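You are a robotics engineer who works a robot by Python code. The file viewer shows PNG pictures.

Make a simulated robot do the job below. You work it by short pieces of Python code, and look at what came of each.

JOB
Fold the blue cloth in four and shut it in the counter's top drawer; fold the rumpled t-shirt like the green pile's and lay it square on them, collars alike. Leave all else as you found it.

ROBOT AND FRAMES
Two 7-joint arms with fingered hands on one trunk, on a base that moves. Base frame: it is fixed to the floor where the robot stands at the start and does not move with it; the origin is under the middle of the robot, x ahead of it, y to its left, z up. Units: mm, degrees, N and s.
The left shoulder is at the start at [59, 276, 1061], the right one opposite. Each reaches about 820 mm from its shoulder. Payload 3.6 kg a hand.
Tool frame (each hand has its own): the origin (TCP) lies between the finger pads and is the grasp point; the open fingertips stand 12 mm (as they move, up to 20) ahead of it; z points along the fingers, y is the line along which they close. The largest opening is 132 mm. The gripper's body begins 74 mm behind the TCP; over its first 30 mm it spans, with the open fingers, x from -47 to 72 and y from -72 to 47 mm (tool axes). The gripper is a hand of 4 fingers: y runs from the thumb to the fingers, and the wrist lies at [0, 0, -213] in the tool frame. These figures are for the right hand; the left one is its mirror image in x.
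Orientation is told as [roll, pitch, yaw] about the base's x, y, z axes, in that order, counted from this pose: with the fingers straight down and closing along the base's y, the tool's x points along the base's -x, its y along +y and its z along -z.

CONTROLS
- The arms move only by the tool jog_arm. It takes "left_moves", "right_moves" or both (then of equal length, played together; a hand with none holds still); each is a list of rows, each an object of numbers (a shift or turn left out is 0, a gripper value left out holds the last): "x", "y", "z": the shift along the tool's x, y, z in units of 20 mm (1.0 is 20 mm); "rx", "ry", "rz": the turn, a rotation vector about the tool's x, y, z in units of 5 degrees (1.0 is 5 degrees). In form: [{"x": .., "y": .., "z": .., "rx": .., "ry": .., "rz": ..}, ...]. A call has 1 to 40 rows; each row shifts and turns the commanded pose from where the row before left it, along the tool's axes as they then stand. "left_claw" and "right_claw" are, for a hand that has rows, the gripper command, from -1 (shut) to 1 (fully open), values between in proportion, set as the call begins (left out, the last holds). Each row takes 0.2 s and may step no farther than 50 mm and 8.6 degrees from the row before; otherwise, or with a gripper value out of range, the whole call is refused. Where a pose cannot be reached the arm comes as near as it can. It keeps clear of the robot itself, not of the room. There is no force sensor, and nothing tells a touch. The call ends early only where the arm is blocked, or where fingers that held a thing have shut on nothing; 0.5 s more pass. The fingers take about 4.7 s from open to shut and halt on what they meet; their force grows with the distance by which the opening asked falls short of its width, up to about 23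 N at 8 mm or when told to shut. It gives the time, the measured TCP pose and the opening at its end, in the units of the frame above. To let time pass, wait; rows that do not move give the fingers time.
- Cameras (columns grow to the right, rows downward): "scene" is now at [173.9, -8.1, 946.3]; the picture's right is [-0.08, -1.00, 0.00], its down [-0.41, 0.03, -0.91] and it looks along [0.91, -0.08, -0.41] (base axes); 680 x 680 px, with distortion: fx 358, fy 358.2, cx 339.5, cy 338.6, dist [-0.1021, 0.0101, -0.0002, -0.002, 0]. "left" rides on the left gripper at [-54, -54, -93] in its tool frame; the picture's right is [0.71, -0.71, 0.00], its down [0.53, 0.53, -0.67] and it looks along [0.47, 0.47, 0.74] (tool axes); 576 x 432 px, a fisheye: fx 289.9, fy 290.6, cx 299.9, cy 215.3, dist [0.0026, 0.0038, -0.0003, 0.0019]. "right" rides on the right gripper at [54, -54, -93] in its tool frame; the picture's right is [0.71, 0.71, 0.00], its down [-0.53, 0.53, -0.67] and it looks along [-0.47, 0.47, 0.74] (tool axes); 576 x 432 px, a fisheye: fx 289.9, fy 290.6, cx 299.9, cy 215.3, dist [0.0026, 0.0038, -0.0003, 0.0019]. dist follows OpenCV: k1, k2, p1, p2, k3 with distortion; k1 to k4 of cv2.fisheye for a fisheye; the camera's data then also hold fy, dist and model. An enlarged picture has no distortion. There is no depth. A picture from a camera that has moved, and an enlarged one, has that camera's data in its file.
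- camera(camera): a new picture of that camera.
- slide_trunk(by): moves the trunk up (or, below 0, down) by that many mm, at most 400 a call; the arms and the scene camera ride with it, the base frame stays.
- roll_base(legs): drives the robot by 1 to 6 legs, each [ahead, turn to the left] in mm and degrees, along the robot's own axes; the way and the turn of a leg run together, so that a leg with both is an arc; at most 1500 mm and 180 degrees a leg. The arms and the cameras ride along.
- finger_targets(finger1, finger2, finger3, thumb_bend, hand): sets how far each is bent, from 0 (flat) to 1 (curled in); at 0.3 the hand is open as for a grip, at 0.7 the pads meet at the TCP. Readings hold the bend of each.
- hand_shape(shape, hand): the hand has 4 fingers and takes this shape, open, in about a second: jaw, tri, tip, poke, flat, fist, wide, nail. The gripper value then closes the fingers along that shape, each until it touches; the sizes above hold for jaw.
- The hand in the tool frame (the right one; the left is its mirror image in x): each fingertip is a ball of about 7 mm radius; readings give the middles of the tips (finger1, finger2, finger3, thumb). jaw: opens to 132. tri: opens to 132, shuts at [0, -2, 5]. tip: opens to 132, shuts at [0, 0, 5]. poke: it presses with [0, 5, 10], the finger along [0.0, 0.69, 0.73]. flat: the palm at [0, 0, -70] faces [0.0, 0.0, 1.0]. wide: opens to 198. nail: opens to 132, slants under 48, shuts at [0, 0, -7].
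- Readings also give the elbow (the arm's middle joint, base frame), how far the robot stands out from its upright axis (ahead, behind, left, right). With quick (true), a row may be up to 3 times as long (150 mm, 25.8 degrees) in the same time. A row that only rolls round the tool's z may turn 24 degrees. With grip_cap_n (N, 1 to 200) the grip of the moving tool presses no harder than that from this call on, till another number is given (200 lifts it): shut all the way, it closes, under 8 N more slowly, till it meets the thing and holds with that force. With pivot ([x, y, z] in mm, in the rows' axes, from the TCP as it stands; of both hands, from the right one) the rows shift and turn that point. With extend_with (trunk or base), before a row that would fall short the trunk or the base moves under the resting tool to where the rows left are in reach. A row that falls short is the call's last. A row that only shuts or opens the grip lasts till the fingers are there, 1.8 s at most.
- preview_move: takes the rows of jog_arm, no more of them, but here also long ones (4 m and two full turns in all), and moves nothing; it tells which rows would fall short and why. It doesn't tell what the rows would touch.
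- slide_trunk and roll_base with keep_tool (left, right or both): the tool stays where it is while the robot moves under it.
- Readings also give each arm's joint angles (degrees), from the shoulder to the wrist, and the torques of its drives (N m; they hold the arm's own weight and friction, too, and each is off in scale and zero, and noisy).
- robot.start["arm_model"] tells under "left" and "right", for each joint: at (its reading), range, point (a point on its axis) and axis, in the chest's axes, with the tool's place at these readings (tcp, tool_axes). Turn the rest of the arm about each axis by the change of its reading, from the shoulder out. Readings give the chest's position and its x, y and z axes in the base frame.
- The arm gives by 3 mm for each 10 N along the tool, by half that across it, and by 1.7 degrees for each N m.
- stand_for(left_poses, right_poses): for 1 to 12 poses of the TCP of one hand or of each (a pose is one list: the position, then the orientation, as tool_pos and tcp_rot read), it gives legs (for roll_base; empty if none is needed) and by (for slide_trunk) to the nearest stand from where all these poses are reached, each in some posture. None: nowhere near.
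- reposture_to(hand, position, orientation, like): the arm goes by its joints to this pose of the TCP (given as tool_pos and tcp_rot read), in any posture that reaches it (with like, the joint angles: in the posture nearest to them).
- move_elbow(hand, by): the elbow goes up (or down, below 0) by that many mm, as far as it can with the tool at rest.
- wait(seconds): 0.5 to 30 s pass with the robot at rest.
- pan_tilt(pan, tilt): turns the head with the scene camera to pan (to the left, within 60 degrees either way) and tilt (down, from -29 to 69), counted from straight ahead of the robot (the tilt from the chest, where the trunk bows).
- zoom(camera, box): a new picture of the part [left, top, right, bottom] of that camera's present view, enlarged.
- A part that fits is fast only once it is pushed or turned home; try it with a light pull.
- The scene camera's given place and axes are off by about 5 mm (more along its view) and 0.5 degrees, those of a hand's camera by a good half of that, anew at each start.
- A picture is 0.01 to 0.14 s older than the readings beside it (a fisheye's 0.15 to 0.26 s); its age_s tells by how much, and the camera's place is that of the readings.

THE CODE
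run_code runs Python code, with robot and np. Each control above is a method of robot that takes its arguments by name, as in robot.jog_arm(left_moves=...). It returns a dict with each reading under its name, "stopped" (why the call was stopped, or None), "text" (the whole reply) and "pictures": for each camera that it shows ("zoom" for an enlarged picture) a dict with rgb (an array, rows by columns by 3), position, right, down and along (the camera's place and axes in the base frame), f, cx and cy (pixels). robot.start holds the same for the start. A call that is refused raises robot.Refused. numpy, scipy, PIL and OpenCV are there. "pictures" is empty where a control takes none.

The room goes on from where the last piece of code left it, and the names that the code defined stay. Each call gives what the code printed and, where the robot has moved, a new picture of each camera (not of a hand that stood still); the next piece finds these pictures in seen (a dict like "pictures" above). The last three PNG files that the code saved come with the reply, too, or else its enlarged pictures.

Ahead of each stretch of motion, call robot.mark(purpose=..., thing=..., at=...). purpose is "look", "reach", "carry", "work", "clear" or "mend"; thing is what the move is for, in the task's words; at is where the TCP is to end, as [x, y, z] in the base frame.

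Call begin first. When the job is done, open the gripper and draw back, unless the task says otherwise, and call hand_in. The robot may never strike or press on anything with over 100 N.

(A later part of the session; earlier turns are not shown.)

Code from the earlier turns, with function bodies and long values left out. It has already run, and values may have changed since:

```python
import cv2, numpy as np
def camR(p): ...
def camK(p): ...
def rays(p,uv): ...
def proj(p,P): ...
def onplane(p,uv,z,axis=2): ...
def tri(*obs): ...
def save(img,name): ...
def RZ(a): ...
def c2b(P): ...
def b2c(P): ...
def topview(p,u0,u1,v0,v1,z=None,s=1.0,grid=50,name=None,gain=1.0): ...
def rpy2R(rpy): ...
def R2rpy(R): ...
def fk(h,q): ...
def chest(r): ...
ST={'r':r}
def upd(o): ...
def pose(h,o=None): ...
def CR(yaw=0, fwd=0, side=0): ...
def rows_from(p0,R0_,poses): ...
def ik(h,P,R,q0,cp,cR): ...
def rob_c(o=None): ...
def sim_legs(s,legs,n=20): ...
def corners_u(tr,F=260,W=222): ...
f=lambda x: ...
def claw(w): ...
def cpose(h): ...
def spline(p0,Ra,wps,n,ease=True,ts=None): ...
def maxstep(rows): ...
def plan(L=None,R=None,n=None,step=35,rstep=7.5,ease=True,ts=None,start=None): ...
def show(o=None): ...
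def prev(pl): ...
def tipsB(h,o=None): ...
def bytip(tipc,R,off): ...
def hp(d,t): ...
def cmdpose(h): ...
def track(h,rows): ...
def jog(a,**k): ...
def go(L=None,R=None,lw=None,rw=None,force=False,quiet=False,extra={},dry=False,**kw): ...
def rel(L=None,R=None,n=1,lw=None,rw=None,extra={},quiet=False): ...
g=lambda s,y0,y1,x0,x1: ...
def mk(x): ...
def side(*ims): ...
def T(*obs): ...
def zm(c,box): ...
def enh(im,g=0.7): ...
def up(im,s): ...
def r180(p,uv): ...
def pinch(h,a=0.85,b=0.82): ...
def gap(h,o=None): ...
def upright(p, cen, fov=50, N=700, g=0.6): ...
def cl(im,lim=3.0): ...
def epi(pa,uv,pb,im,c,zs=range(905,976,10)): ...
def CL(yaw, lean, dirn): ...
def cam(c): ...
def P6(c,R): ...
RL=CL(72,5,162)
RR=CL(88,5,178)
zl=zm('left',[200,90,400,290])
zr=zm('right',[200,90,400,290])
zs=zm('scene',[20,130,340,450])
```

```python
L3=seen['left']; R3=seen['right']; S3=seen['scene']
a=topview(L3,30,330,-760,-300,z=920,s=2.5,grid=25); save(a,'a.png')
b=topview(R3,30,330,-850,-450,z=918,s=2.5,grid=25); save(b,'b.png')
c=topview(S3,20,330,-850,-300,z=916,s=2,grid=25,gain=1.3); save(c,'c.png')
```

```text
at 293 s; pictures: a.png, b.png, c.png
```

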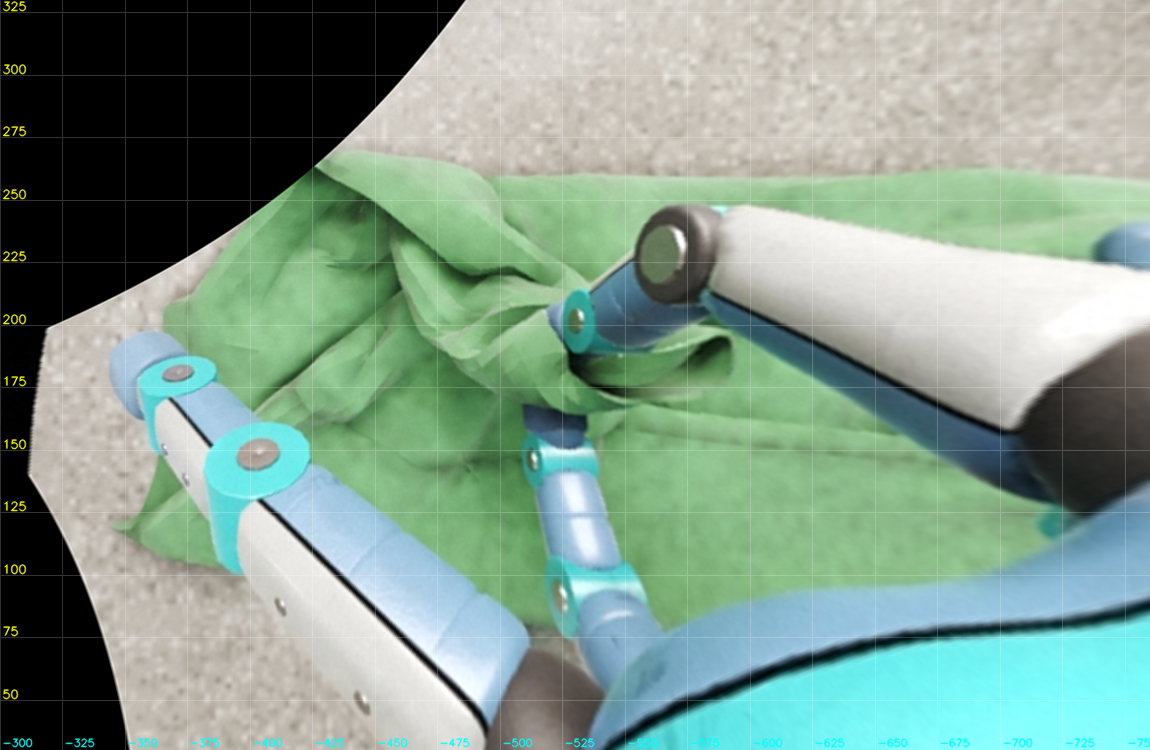

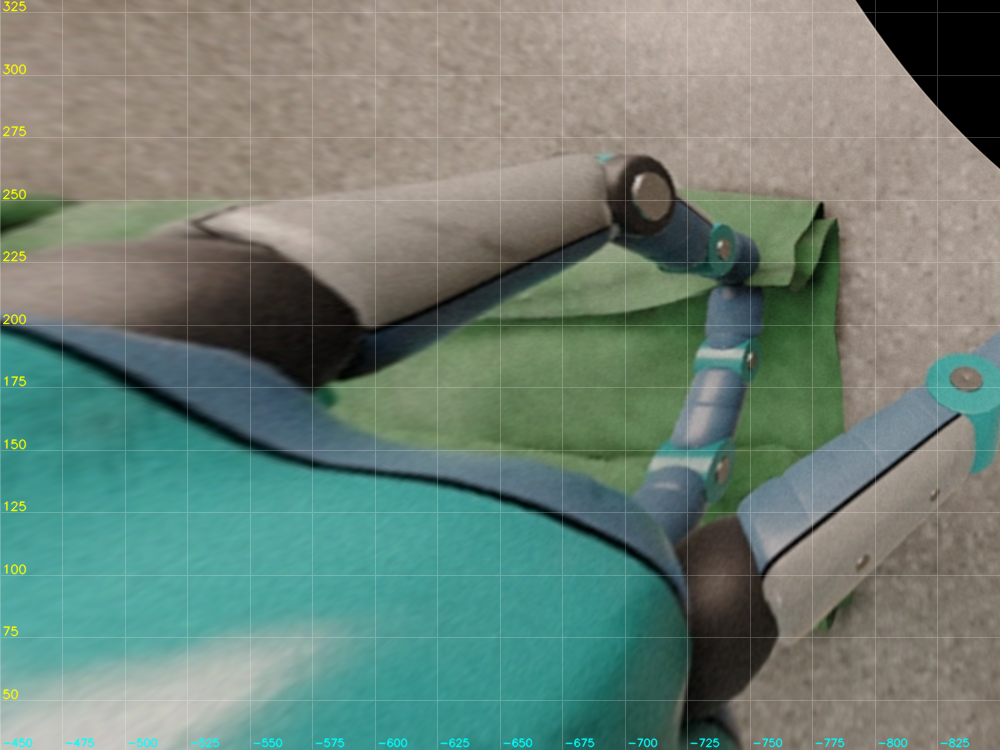

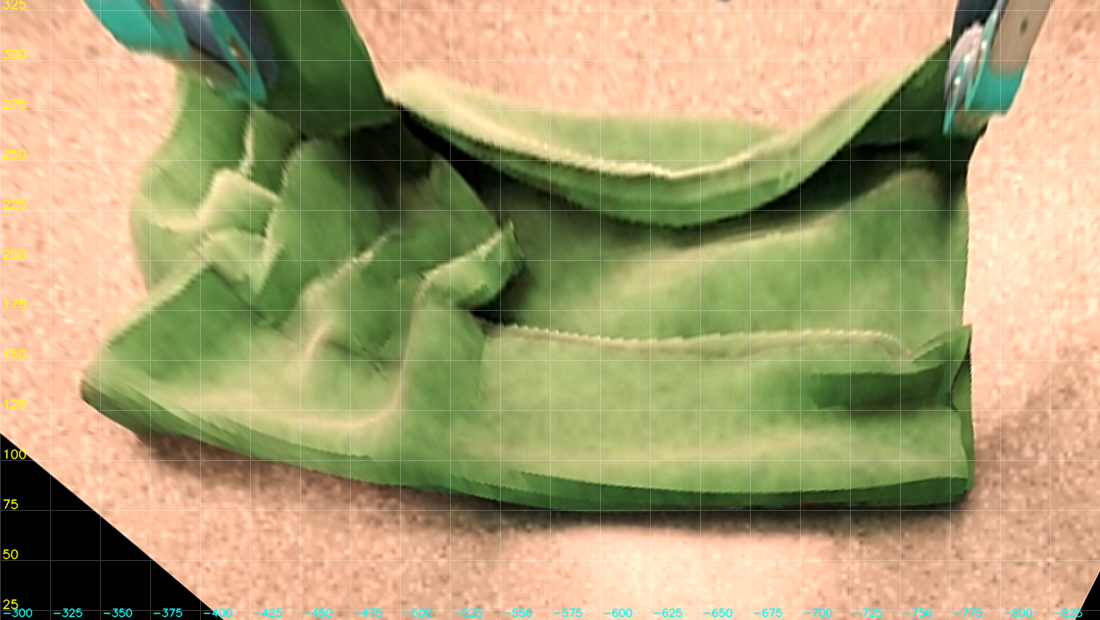

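```python
o=go(L=[((162,-499,970),CR(92,22)),((136,-500,953),CR(95,22))],
     R=[((200,-765,947),CR(88,27)),((184,-765,937),CR(88,30))],n=7)
print(gap('left'),gap('right'))
L3=cam('left'); R3=cam('right'); S3=cam('scene')
a=topview(L3,30,330,-760,-300,z=920,s=2.5,grid=25); save(a,'a.png')
b=topview(R3,30,330,-850,-450,z=918,s=2.5,grid=25); save(b,'b.png')
zs=zm('scene',[20,130,340,450]); save(up(enh(zs['rgb'],0.6),1.4),'c.png')
```

```text
7 rows
left c [ 136.  -500.1  952.5] rpy [-22.1   1.8  94.3] fingers w 84.1 q [73.0, 57.8, -79.5, 134.3, -123.5, 82.5, 99.6] 
    tips [[-98.0, 0.2, -11.1], [0.2, 11.1, 1.8], [97.2, -0.4, -11.4], [-0.6, -3.2, 1.8]] bend [0.0, 0.69, 0.05, 0.68] tq [10.99, 3.8, 4.93, -0.37, -0.21, -0.09, -0.19]
right c [ 183.9 -764.9  936.6] rpy [-30.   -1.3  88.2] fingers w 84.8 q [74.5, 34.9, -80.5, 117.8, 46.1, -88.6, -77.9] 
    tips [[98.8, 0.4, -11.2], [-0.2, 8.3, 0.6], [-98.2, -0.6, -12.0], [-0.1, -4.5, 2.8]] bend [0.0, 0.71, 0.0, 0.68] tq [13.91, 3.25, 5.7, 0.87, -0.12, 0.2, -0.11]
stopped None clock 299.1 chest [-247.6 -688.5 1202.9] robot [-249.  -686.8    0.3]
(14.3, [-0.2, 4.0, 1.8]) (13.0, [-0.2, 1.9, 1.7])
at 299 s; pictures: scene, right, left, a.png, b.png, c.png
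```

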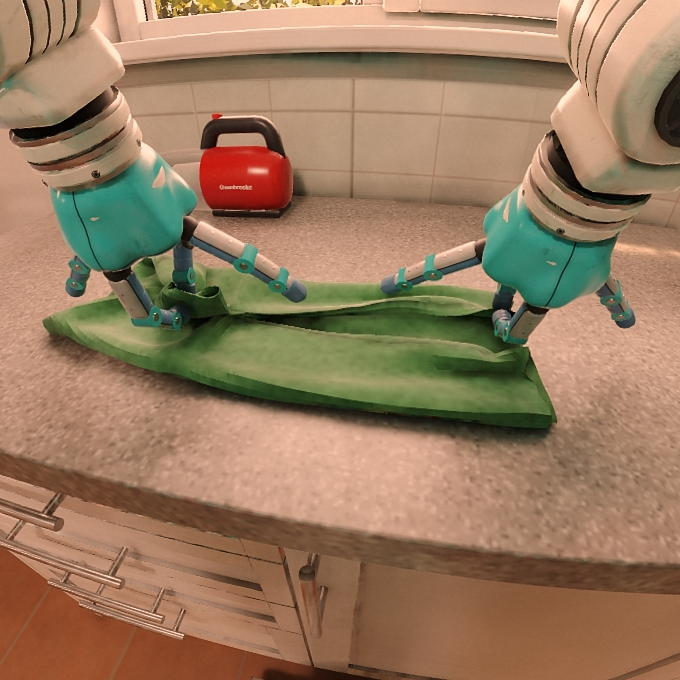

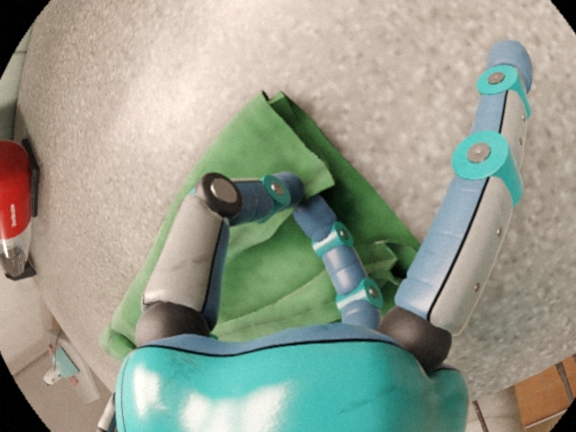

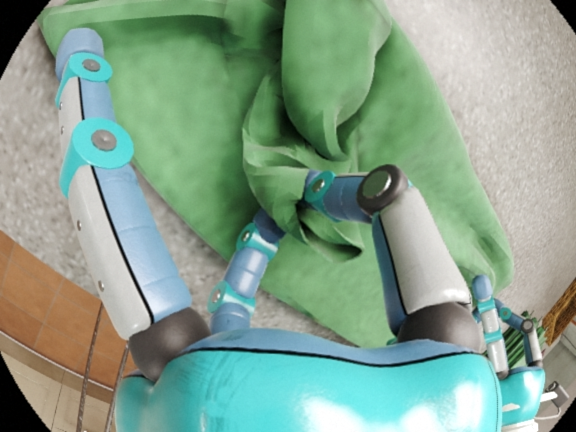

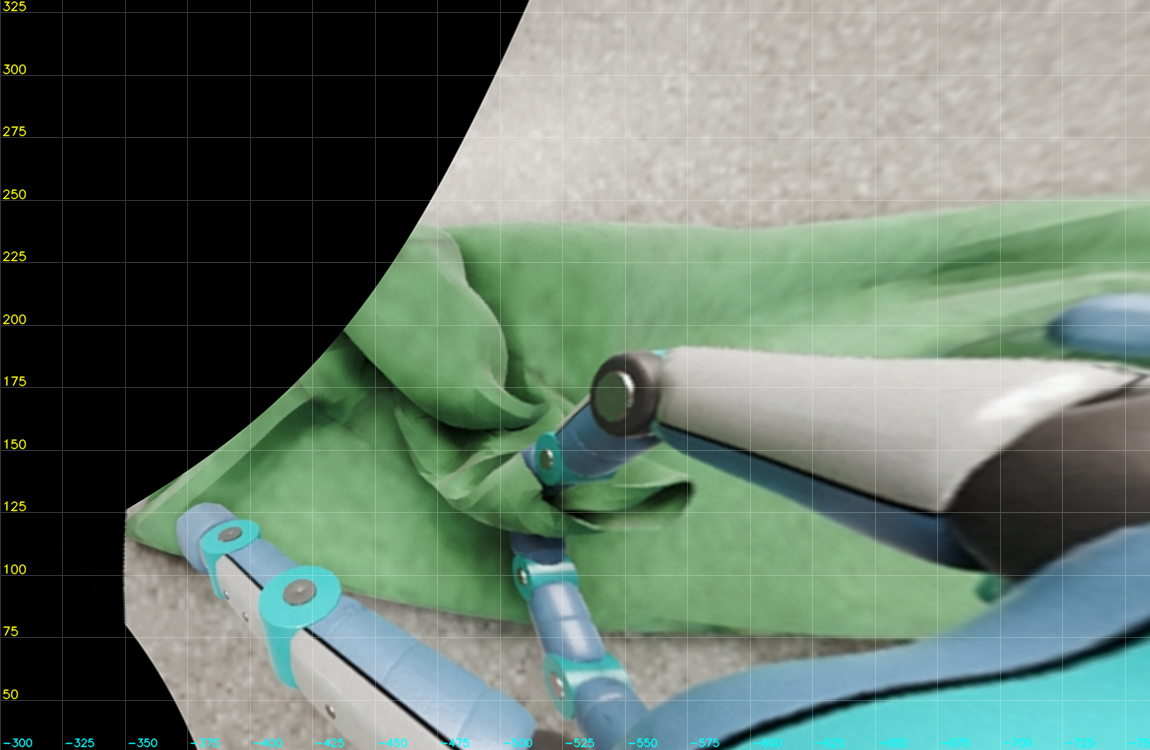

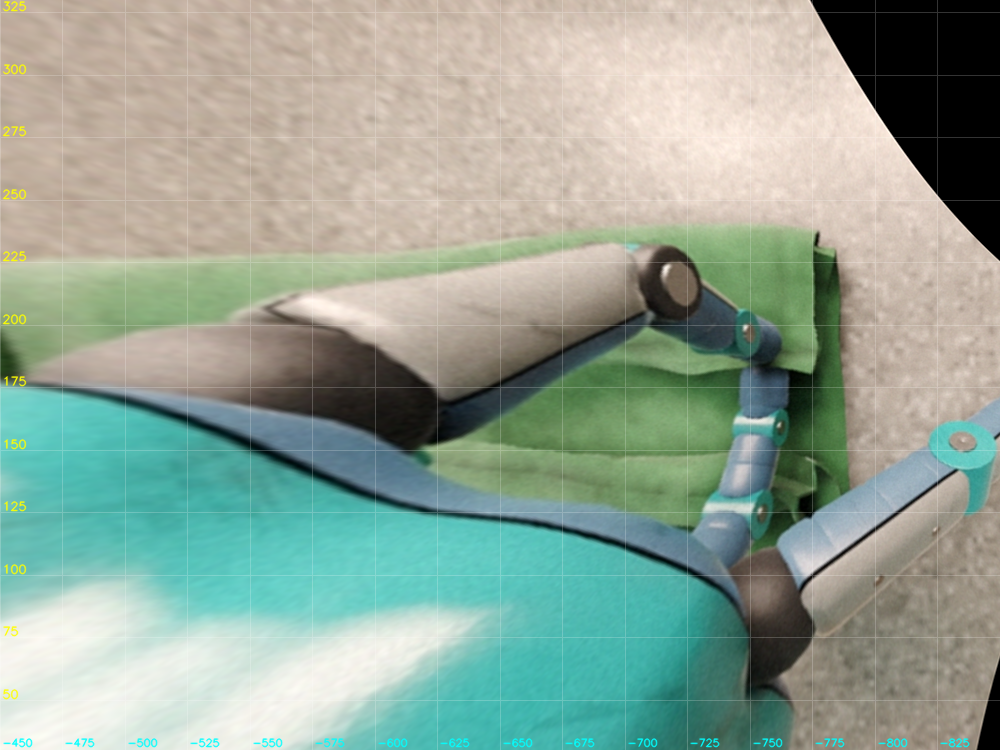

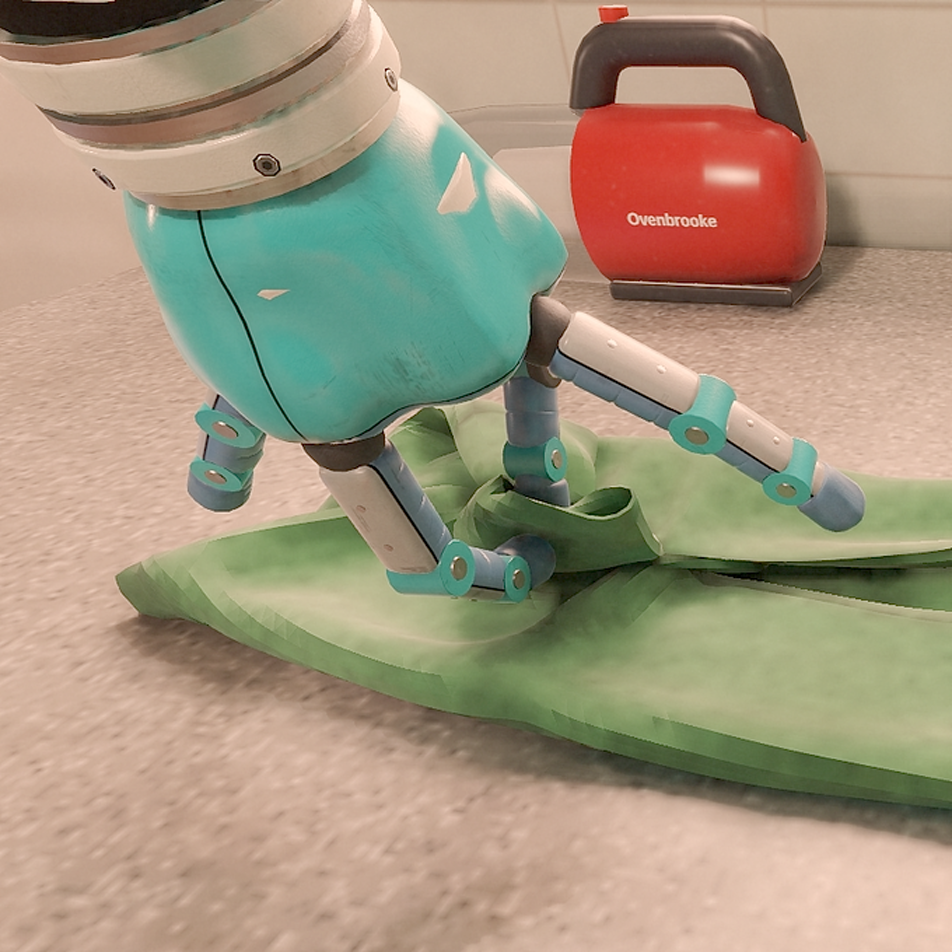

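```python
robot.mark(purpose='clear',thing='t-shirt: let go of the far flap',at=c2b([85,-490,1000]).round().tolist())
rel(L=[0,0,0],R=[0,0,2],n=3,lw=30,rw=24,quiet=True)
o=go(L=[((116,-501,950),CR(95,6)),((92,-503,947),CR(95,-8)),((80,-495,975),CR(90,-8)),((90,-450,1020),CR(80,-4))],
     R=[((179,-765,941),CR(88,20)),((174,-766,952),CR(88,10)),((172,-772,980),CR(88,4)),((170,-800,1020),CR(88,0))],n=12)
```

```text
12 rows
left c [  90.  -449.9 1019.7] rpy [ 3.9  0.4 79.9] tip w 30.8 q [78.4, 69.2, -70.3, 128.1, -81.8, 87.2, 64.7] 
    tips [[-96.1, -0.3, -8.9], [0.6, 21.9, 4.9], [96.2, 0.5, -10.4], [0.2, -21.5, 5.3]] bend [0.05, 0.61, 0.06, 0.61] tq [11.13, 3.64, 5.01, -1.35, -0.04, -0.09, -0.02]
right c [ 170.3 -799.9 1019.9] rpy [-0.2 -0.2 87.8] tip w 24.5 q [80.3, 41.9, -65.7, 105.4, 89.0, -94.4, -98.7] 
    tips [[95.9, 0.1, -10.3], [0.5, 18.6, 4.8], [-95.5, 0.2, -9.9], [0.3, -18.7, 5.2]] bend [0.05, 0.63, 0.05, 0.63] tq [15.18, 3.91, 6.27, 0.27, 0.22, 0.22, -0.16]
stopped None clock 303.5 chest [-247.6 -688.5 1203.2] robot [-249.1 -686.8    0.3]
at 303 s; pictures: scene, right, left
```

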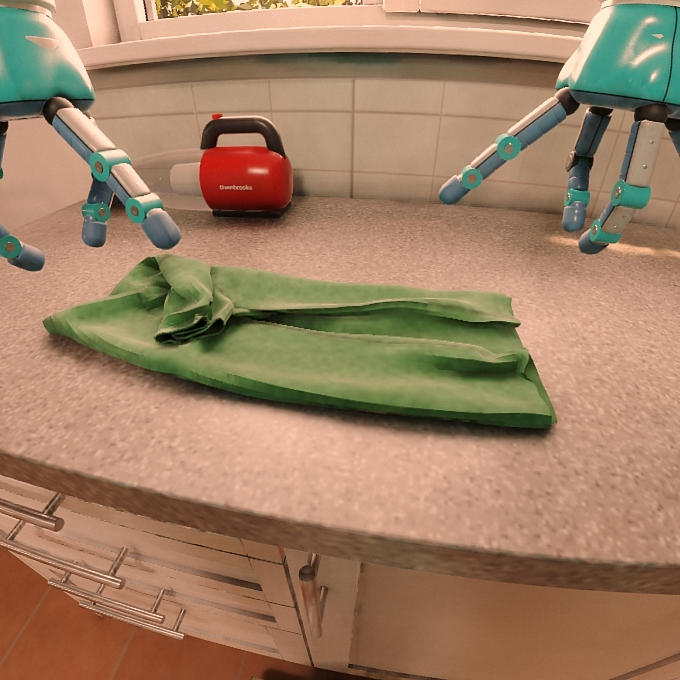

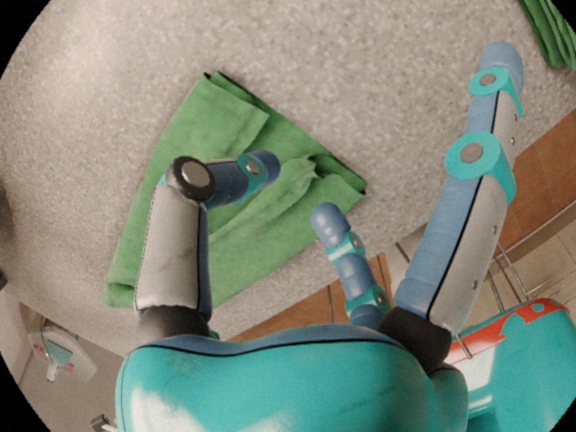

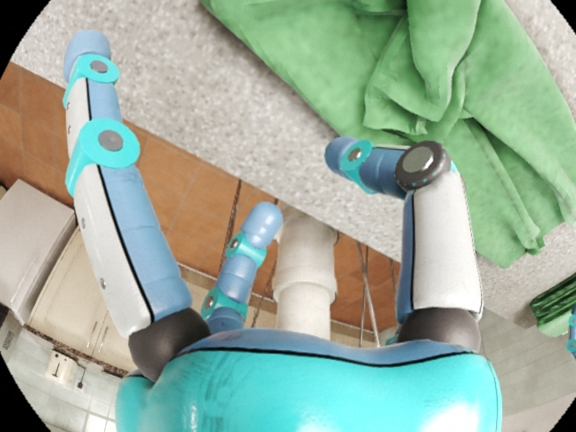

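```python
L4=seen['left']; R4=seen['right']; S4=seen['scene']
zs=zm('scene',[20,170,320,470]); zs2=zm('scene',[290,190,590,490]); save(side(up(enh(zs['rgb'],0.6),1.3),up(enh(zs2['rgb'],0.6),1.3)),'a.png')
a=topview(L4,30,300,-820,-300,z=922,s=2.4,grid=25); b=topview(R4,30,300,-820,-300,z=918,s=2.4,grid=25); save(np.vstack([a,b]),'b.png')
c=topview(S4,20,330,-850,-300,z=916,s=2,grid=25,gain=1.3); save(c,'c.png')
```

```text
at 303 s; pictures: a.png, b.png, c.png
```

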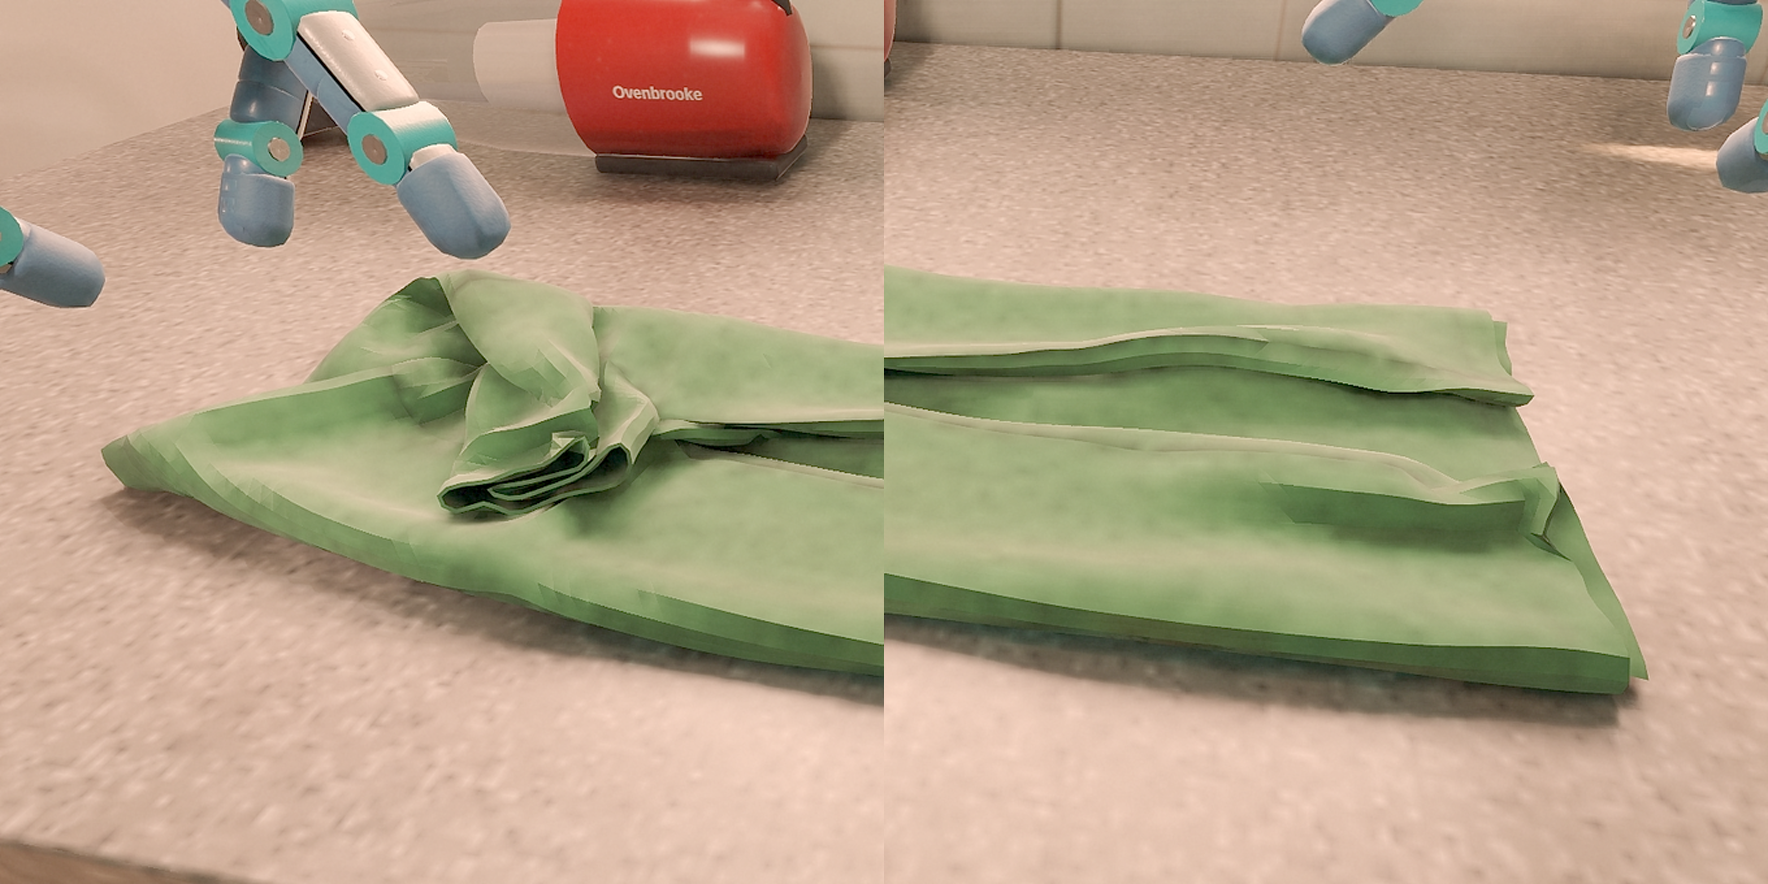

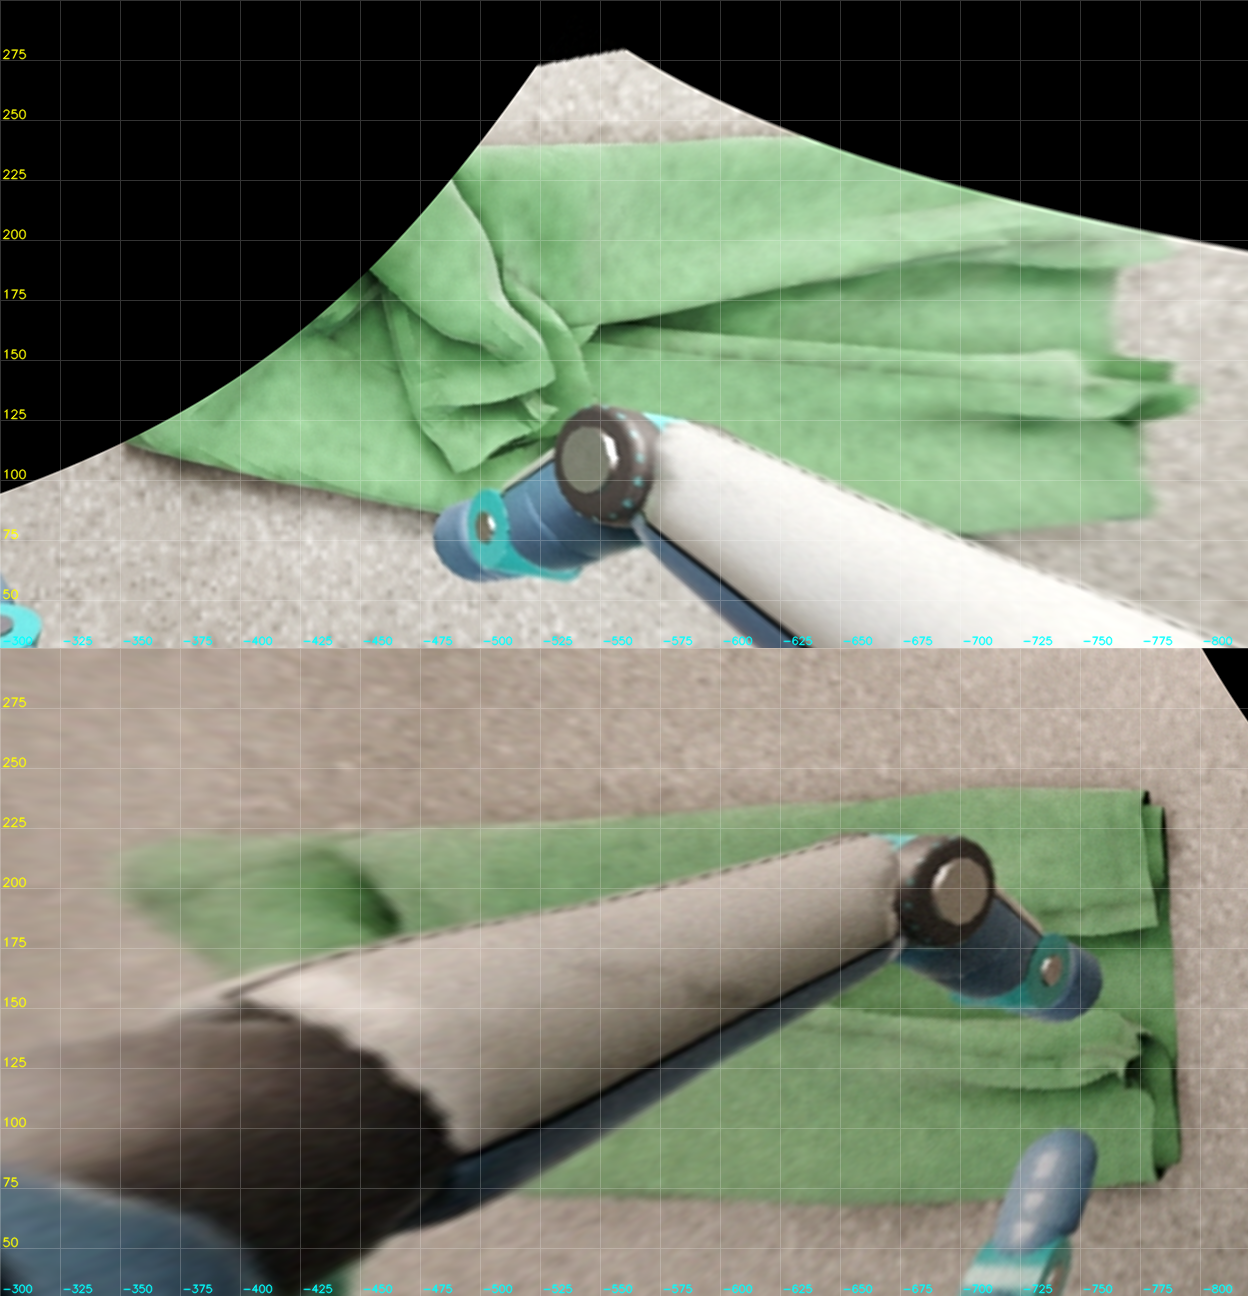

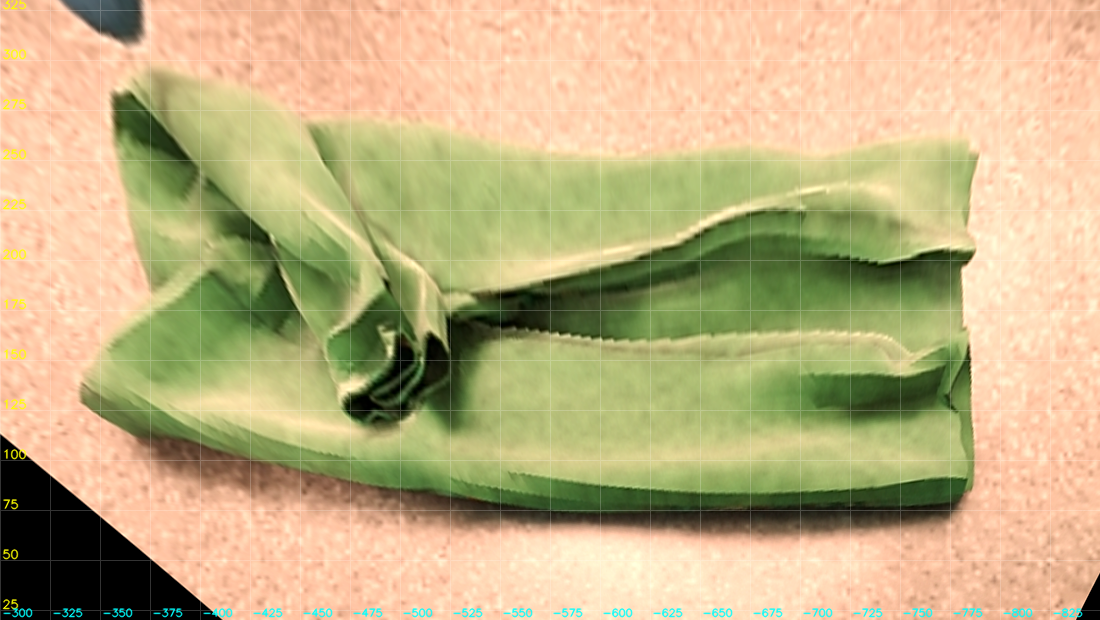

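```python
z1=zm('scene',[130,240,260,370]); z3=zm('left',[340,0,500,160])
save(up(enh(z1['rgb'],0.6),1.5),'a.png')
im=z3['rgb'].astype(float); im=np.clip((im-im.mean((0,1)))*1.6+im.mean((0,1))*0.85,0,255).astype(np.uint8)
save(up(im,1.7),'b.png')
```

```text
at 303 s; pictures: a.png, b.png
```

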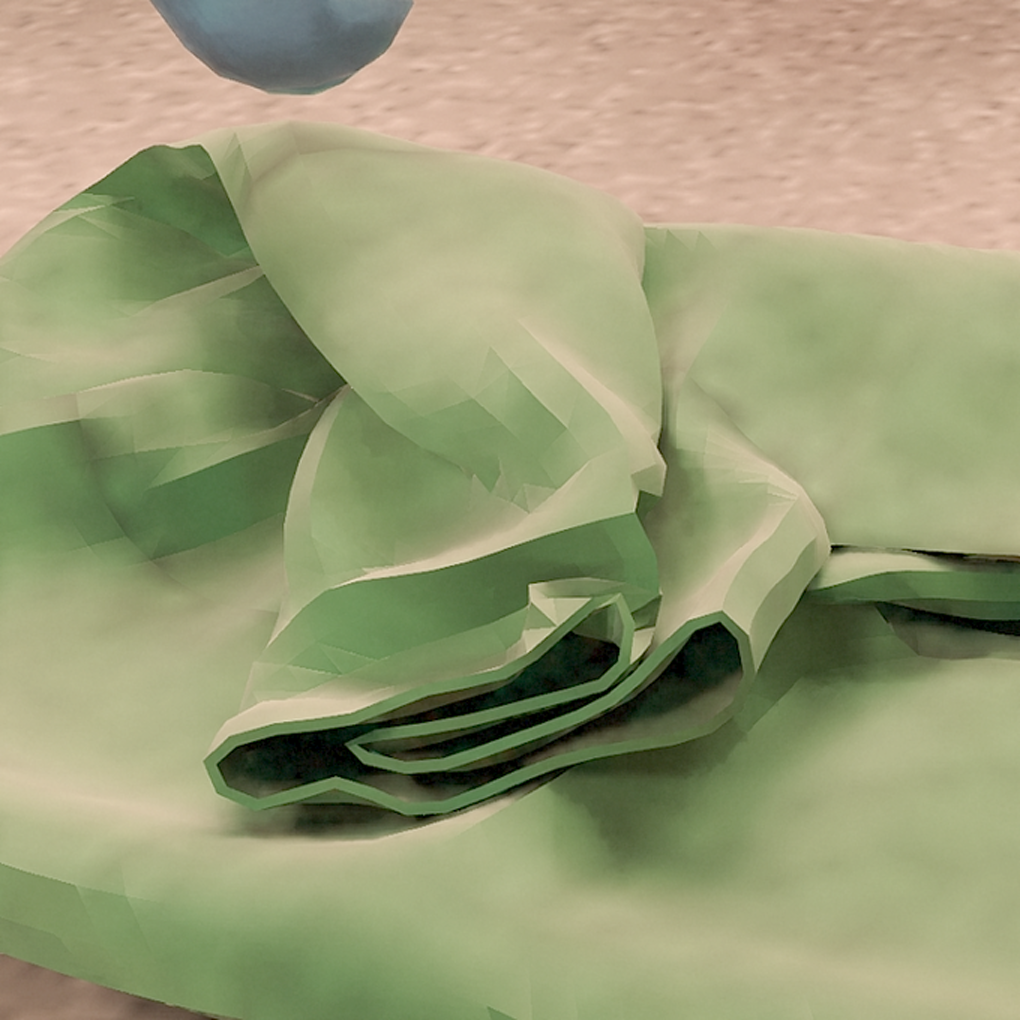

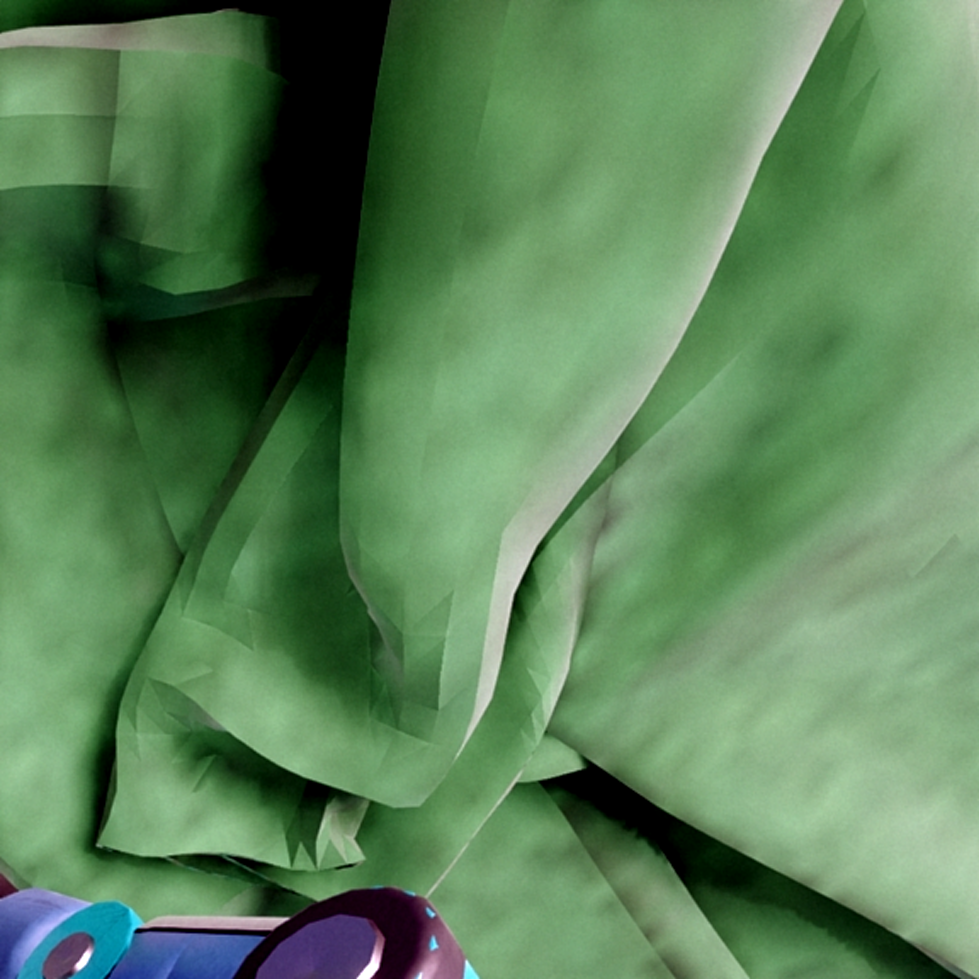

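```python
for n,a,b in [('left fold',(208,765),(97,846)),('top corner',(625,598),(365,858)),('ridge end',(637,513),(415,806)),('armpit',(830,548),(548,732)),('mid',(665,470),(495,690)),('b',(350,387),(335,300))]:
    print(n,T((z1,(a[0]/1.5,a[1]/1.5)),(z3,(b[0]/1.7,b[1]/1.7))))
```

```text
left fold (array([ 106., -488.,  930.]), [1.7, 1.7])
top corner (array([ 133., -523.,  938.]), [0.9, 0.9])
ridge end (array([ 144., -520.,  941.]), [1.1, 1.1])
armpit (array([ 163., -533.,  928.]), [0.5, 0.5])
mid (array([ 162., -515.,  937.]), [0.2, 0.2])
b (array([ 179., -459.,  933.]), [2.3, 2.3])
at 303 s; pictures: none, as the robot has not moved
```

```python
o=ST['r']; cp=np.array(o['chest position']); cR=np.array(o['chest axes']).T
qL=np.array(o['left_joint angles']); qR=np.array(o['right_joint angles'])
def best(h,c,R,dz,q0):
    out=[]
    for d7 in (0,-120,120):
        qq=q0.copy(); qq[6]=np.clip(qq[6]+d7,-170,170)
        q,e=ik(h,c2b(c),R,qq,cp+[0,0,dz],cR); out.append((round(e,1),q.round().astype(int).tolist()))
    return min(out,key=lambda x:x[0])
for dz in (0,100,190):
    print('dz',dz)
    for yaw in (0,180):
        for lean in (0,10,20):
            print(' R spine yaw',yaw,'lean',lean,best('right',(155,-592,930),CR(yaw,0,-lean),dz,qR))
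    for yaw in (0,180):
        for lean in (0,15,30):
            print(' L end yaw',yaw,'lean',lean,best('left',(158,-768,955),CR(yaw,0,lean),dz,qL))
```

```text
dz 0
 R spine yaw 0 lean 0 (np.float64(0.0), [81, 2, -70, 69, 75, -91, -9])
 R spine yaw 0 lean 10 (np.float64(0.0), [86, -5, -73, 58, 77, -96, -12])
 R spine yaw 0 lean 20 (np.float64(0.0), [90, -14, -76, 41, 78, -101, -18])
 R spine yaw 180 lean 0 (np.float64(0.0), [101, 4, -97, 70, 106, -68, 171])
 R spine yaw 180 lean 10 (np.float64(0.0), [82, -6, -68, 58, 71, -100, 167])
 R spine yaw 180 lean 20 (np.float64(0.0), [88, -15, -73, 41, 74, -103, 162])
 L end yaw 0 lean 0 (np.float64(0.0), [90, 8, -79, 74, -91, 83, -7])
 L end yaw 0 lean 15 (np.float64(0.0), [95, -4, -82, 57, -90, 95, -12])
 L end yaw 0 lean 30 (np.float64(0.0), [98, -21, -86, 27, -93, 106, -25])
 L end yaw 180 lean 0 (np.float64(0.0), [103, 8, -96, 74, -74, 69, 171])
 L end yaw 180 lean 15 (np.float64(0.0), [95, -4, -82, 57, -90, 95, 168])
 L end yaw 180 lean 30 (np.float64(0.0), [97, -21, -85, 27, -94, 107, 155])
dz 100
 R spine yaw 0 lean 0 (np.float64(0.0), [71, -4, -74, 59, 66, -83, -14])
 R spine yaw 0 lean 10 (np.float64(0.0), [76, -12, -78, 45, 70, -87, -18])
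 R spine yaw 0 lean 20 (np.float64(7.4), [83, -22, -90, 27, 82, -89, -23])
 R spine yaw 180 lean 0 (np.float64(0.0), [66, -5, -66, 59, 57, -88, 163])
 R spine yaw 180 lean 10 (np.float64(0.0), [73, -13, -73, 45, 63, -90, 161])
 R spine yaw 180 lean 20 (np.float64(7.4), [83, -22, -90, 27, 82, -89, 157])
 L end yaw 0 lean 0 (np.float64(0.0), [82, 3, -86, 66, -97, 75, -10])
 L end yaw 0 lean 15 (np.float64(0.0), [85, -11, -89, 46, -96, 87, -16])
 L end yaw 0 lean 30 (np.float64(18.9), [85, -22, -90, 29, -100, 98, -22])
 L end yaw 180 lean 0 (np.float64(0.0), [77, 2, -79, 66, -105, 80, 169])
 L end yaw 180 lean 15 (np.float64(0.0), [83, -11, -85, 46, -100, 89, 164])
 L end yaw 180 lean 30 (np.float64(18.9), [85, -22, -90, 29, -100, 98, 158])
dz 190
 R spine yaw 0 lean 0 (np.float64(0.0), [65, -12, -79, 39, 65, -71, -24])
 R spine yaw 0 lean 10 (np.float64(9.2), [70, -22, -90, 23, 75, -73, -27])
 R spine yaw 0 lean 20 (np.float64(34.4), [71, -22, -90, 26, 70, -80, -23])
 R spine yaw 180 lean 0 (np.float64(0.0), [62, -13, -74, 39, 58, -73, 155])
 R spine yaw 180 lean 10 (np.float64(9.2), [70, -22, -90, 23, 75, -73, 153])
 R spine yaw 180 lean 20 (np.float64(34.4), [71, -22, -90, 26, 70, -80, 157])
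 L end yaw 0 lean 0 (np.float64(0.0), [73, -5, -92, 51, -101, 67, -17])
 L end yaw 0 lean 15 (np.float64(5.6), [74, -22, -90, 23, -105, 80, -27])
 L end yaw 0 lean 30 (np.float64(44.4), [73, -22, -90, 28, -112, 90, -22])
 L end yaw 180 lean 0 (np.float64(0.0), [68, -5, -83, 51, -110, 72, 162])
 L end yaw 180 lean 15 (np.float64(5.6), [74, -22, -90, 23, -105, 80, 153])
 L end yaw 180 lean 30 (np.float64(44.4), [73, -22, -90, 28, -112, 90, 158])
at 303 s; pictures: none, as the robot has not moved
```

```python
def pv(L=None,R=None,**kw):
    pl=plan(L,R,start={h:cmdpose(h) for h in('left','right')},**kw); return prev(pl)
for lean in (0,10,20):
    print('R spine',lean,pv(R=[((160,-700,1000),CR(45,0,0)),((155,-592,935),CR(0,0,-lean))]))
for lean in (0,10,20):
    print('R spine V2',lean,pv(R=[((160,-700,1000),CR(45,0,0)),((155,-560,935),CR(0,0,lean))]))
for lean in (0,10,20,30):
    print('L end',lean,pv(L=[((150,-560,1100),CR(30,0,0)),((158,-768,955),CR(0,0,lean))],R=[((160,-920,1060),CR(88,0)),((160,-1050,1100),CR(88,0))]))
```

```text
R spine 0 ['every row is in reach']
R spine 10 ['every row is in reach']
R spine 20 ["right hand would fall short: row 14, 15 (row 14: the arm would meet the robot's body; short by 14.0 mm and 5.0 degrees; no clear posture reaches the last pose from here; it does with the base 100.0 mm ahead and 0.0 to the left and the trunk moved by -300.0; it does with the tool turned by [15.0, -1.0, 0.0] degrees about the base axes; with extend_with the robot looks for a place from which the rows are in reach)"]
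R spine V2 0 ['every row is in reach']
R spine V2 10 ['every row is in reach']
R spine V2 20 ['every row is in reach']
L end 0 ['every row is in reach']
L end 10 ['every row is in reach']
L end 20 ["left hand would fall short: row 18, 19, 20 (row 18: the arm would meet the robot's body; short by 12.0 mm and 1.0 degrees; no clear posture reaches the last pose from here; it does with the base 100.0 mm ahead and 0.0 to the left and the trunk moved by -300.0; it does with the tool turned by [-23.0, -18.0, -7.0] degrees about the base axes; with extend_with the robot looks for a place from which the rows are in reach)"]
L end 30 ["left hand would fall short: row 17, 18, 19, 20 (row 17: the arm would meet the robot's body; short by 21.0 mm and 3.0 degrees; no clear posture reaches the last pose from here; with extend_with the robot looks for a place from which the rows are in reach)"]
at 303 s; pictures: scene
```

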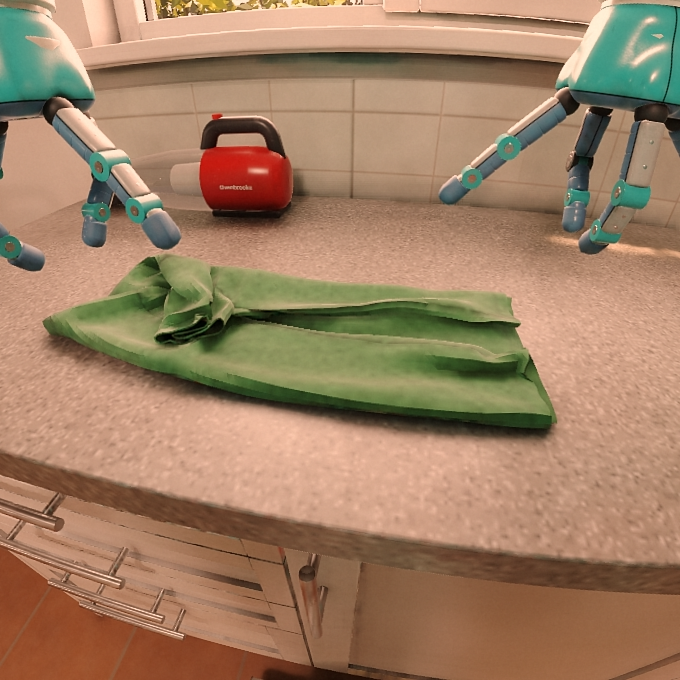

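```python
robot.mark(purpose='reach',thing="t-shirt: collar",at=c2b([162,-385,930]).round().tolist())
o=go(L=[((130,-410,1012),CR(40,0)),((162,-385,985),CR(0,0))],R=[((165,-880,1040),CR(45,0)),((160,-960,1050),CR(0,0))],lw=48,rw=60,n=13)
L5=cam('left'); R5=cam('right'); S5=cam('scene')
a=topview(L5,60,280,-520,-300,z=918,s=3.5,grid=20); save(a,'a.png')
save(up(L5['rgb'],2),'b.png')
```

```text
14 rows
left c [ 161.9 -385.   984.8] rpy [ 0.1 -0.1 -0.3] tip w 47.5 q [70.1, 72.5, -68.9, 115.0, -89.8, 83.9, -33.2] 
    tips [[-96.1, -0.3, -8.9], [-0.4, 31.0, 6.3], [96.2, 0.5, -10.4], [0.2, -30.6, 5.1]] bend [0.05, 0.55, 0.06, 0.56] tq [10.9, 4.89, 5.25, -0.81, -0.15, -0.25, -0.13]
right c [ 159.9 -959.7 1049.4] rpy [ 0.1  0.2 -0.2] tip w 59.4 q [73.5, 69.5, -59.7, 115.5, 95.9, -94.2, -27.7] 
    tips [[95.9, 0.1, -10.3], [0.2, 36.5, 5.1], [-95.5, 0.2, -9.9], [0.1, -36.4, 4.8]] bend [0.05, 0.52, 0.05, 0.52] tq [13.36, 4.76, 5.88, -0.37, 0.27, 0.24, -0.05]
stopped None clock 306.7 chest [-247.4 -688.3 1203.2] robot [-249.1 -686.8    0.3]
at 307 s; pictures: scene, right, left, a.png, b.png
```

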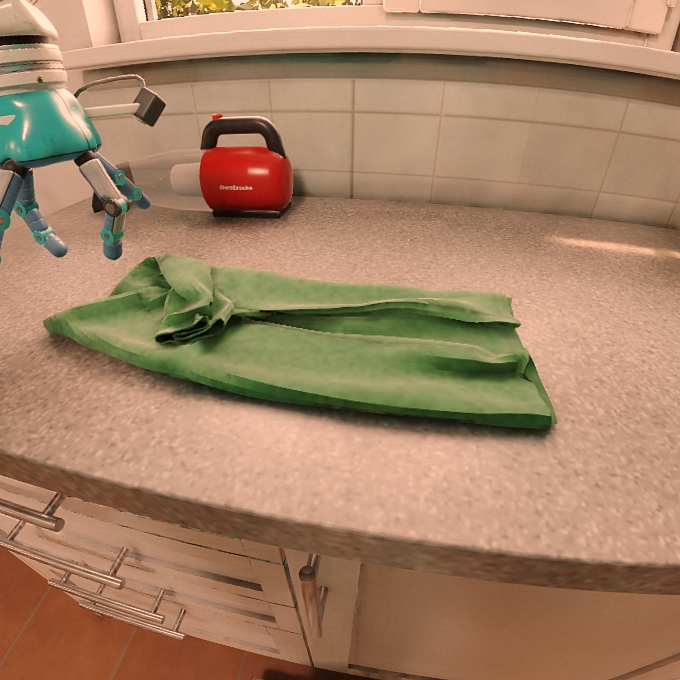

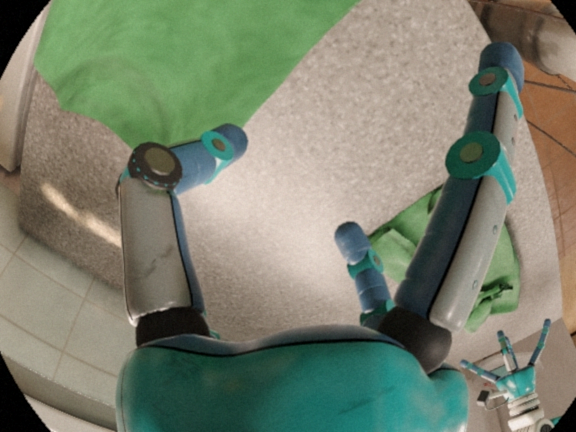

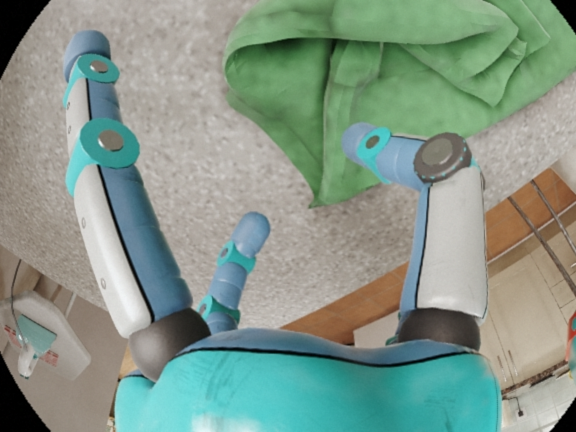

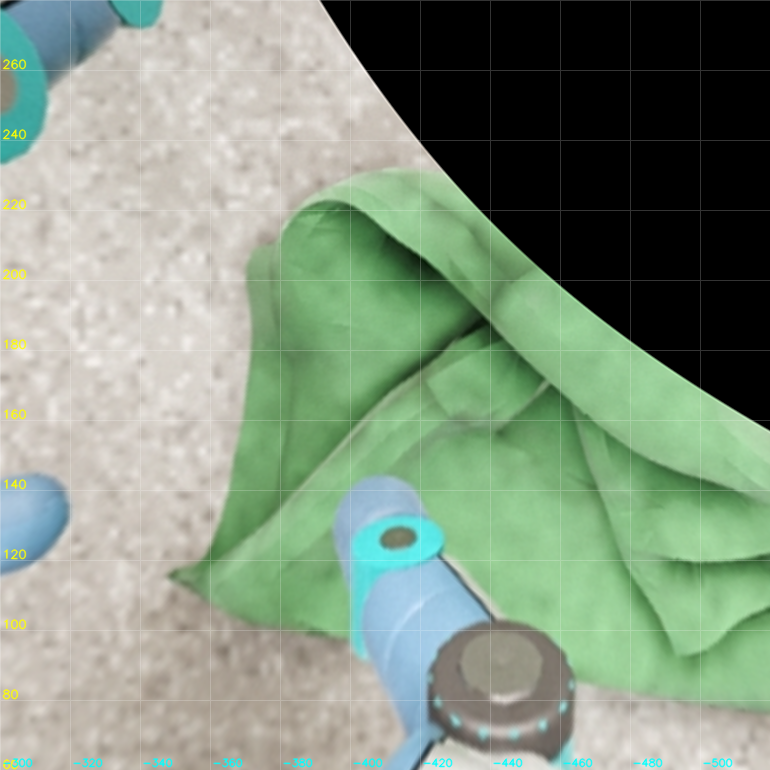

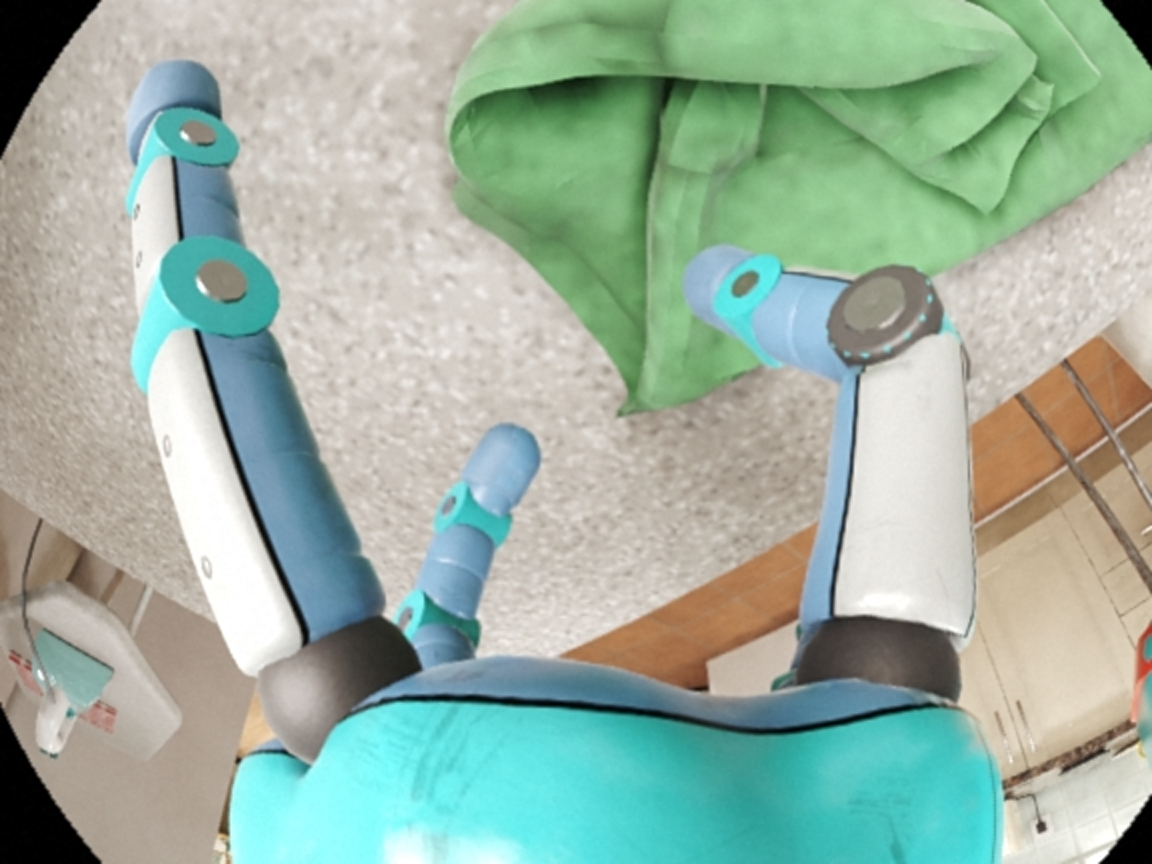

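```python
a=topview(R5,30,330,-1200,-930,z=965,s=3,grid=25)
save(a,'a.png')
z=zm('right',[20,0,220,170]); im=z['rgb'].astype(float); im=np.clip((im-im.mean((0,1)))*2+im.mean((0,1)),0,255).astype(np.uint8); save(up(im,1.5),'b.png')
z=zm('left',[200,0,400,220]); im=z['rgb'].astype(float); im=np.clip((im-im.mean((0,1)))*1.3+im.mean((0,1))*0.9,0,255).astype(np.uint8); save(up(im,1.5),'c.png')
```

```text
at 307 s; pictures: a.png, b.png, c.png
```

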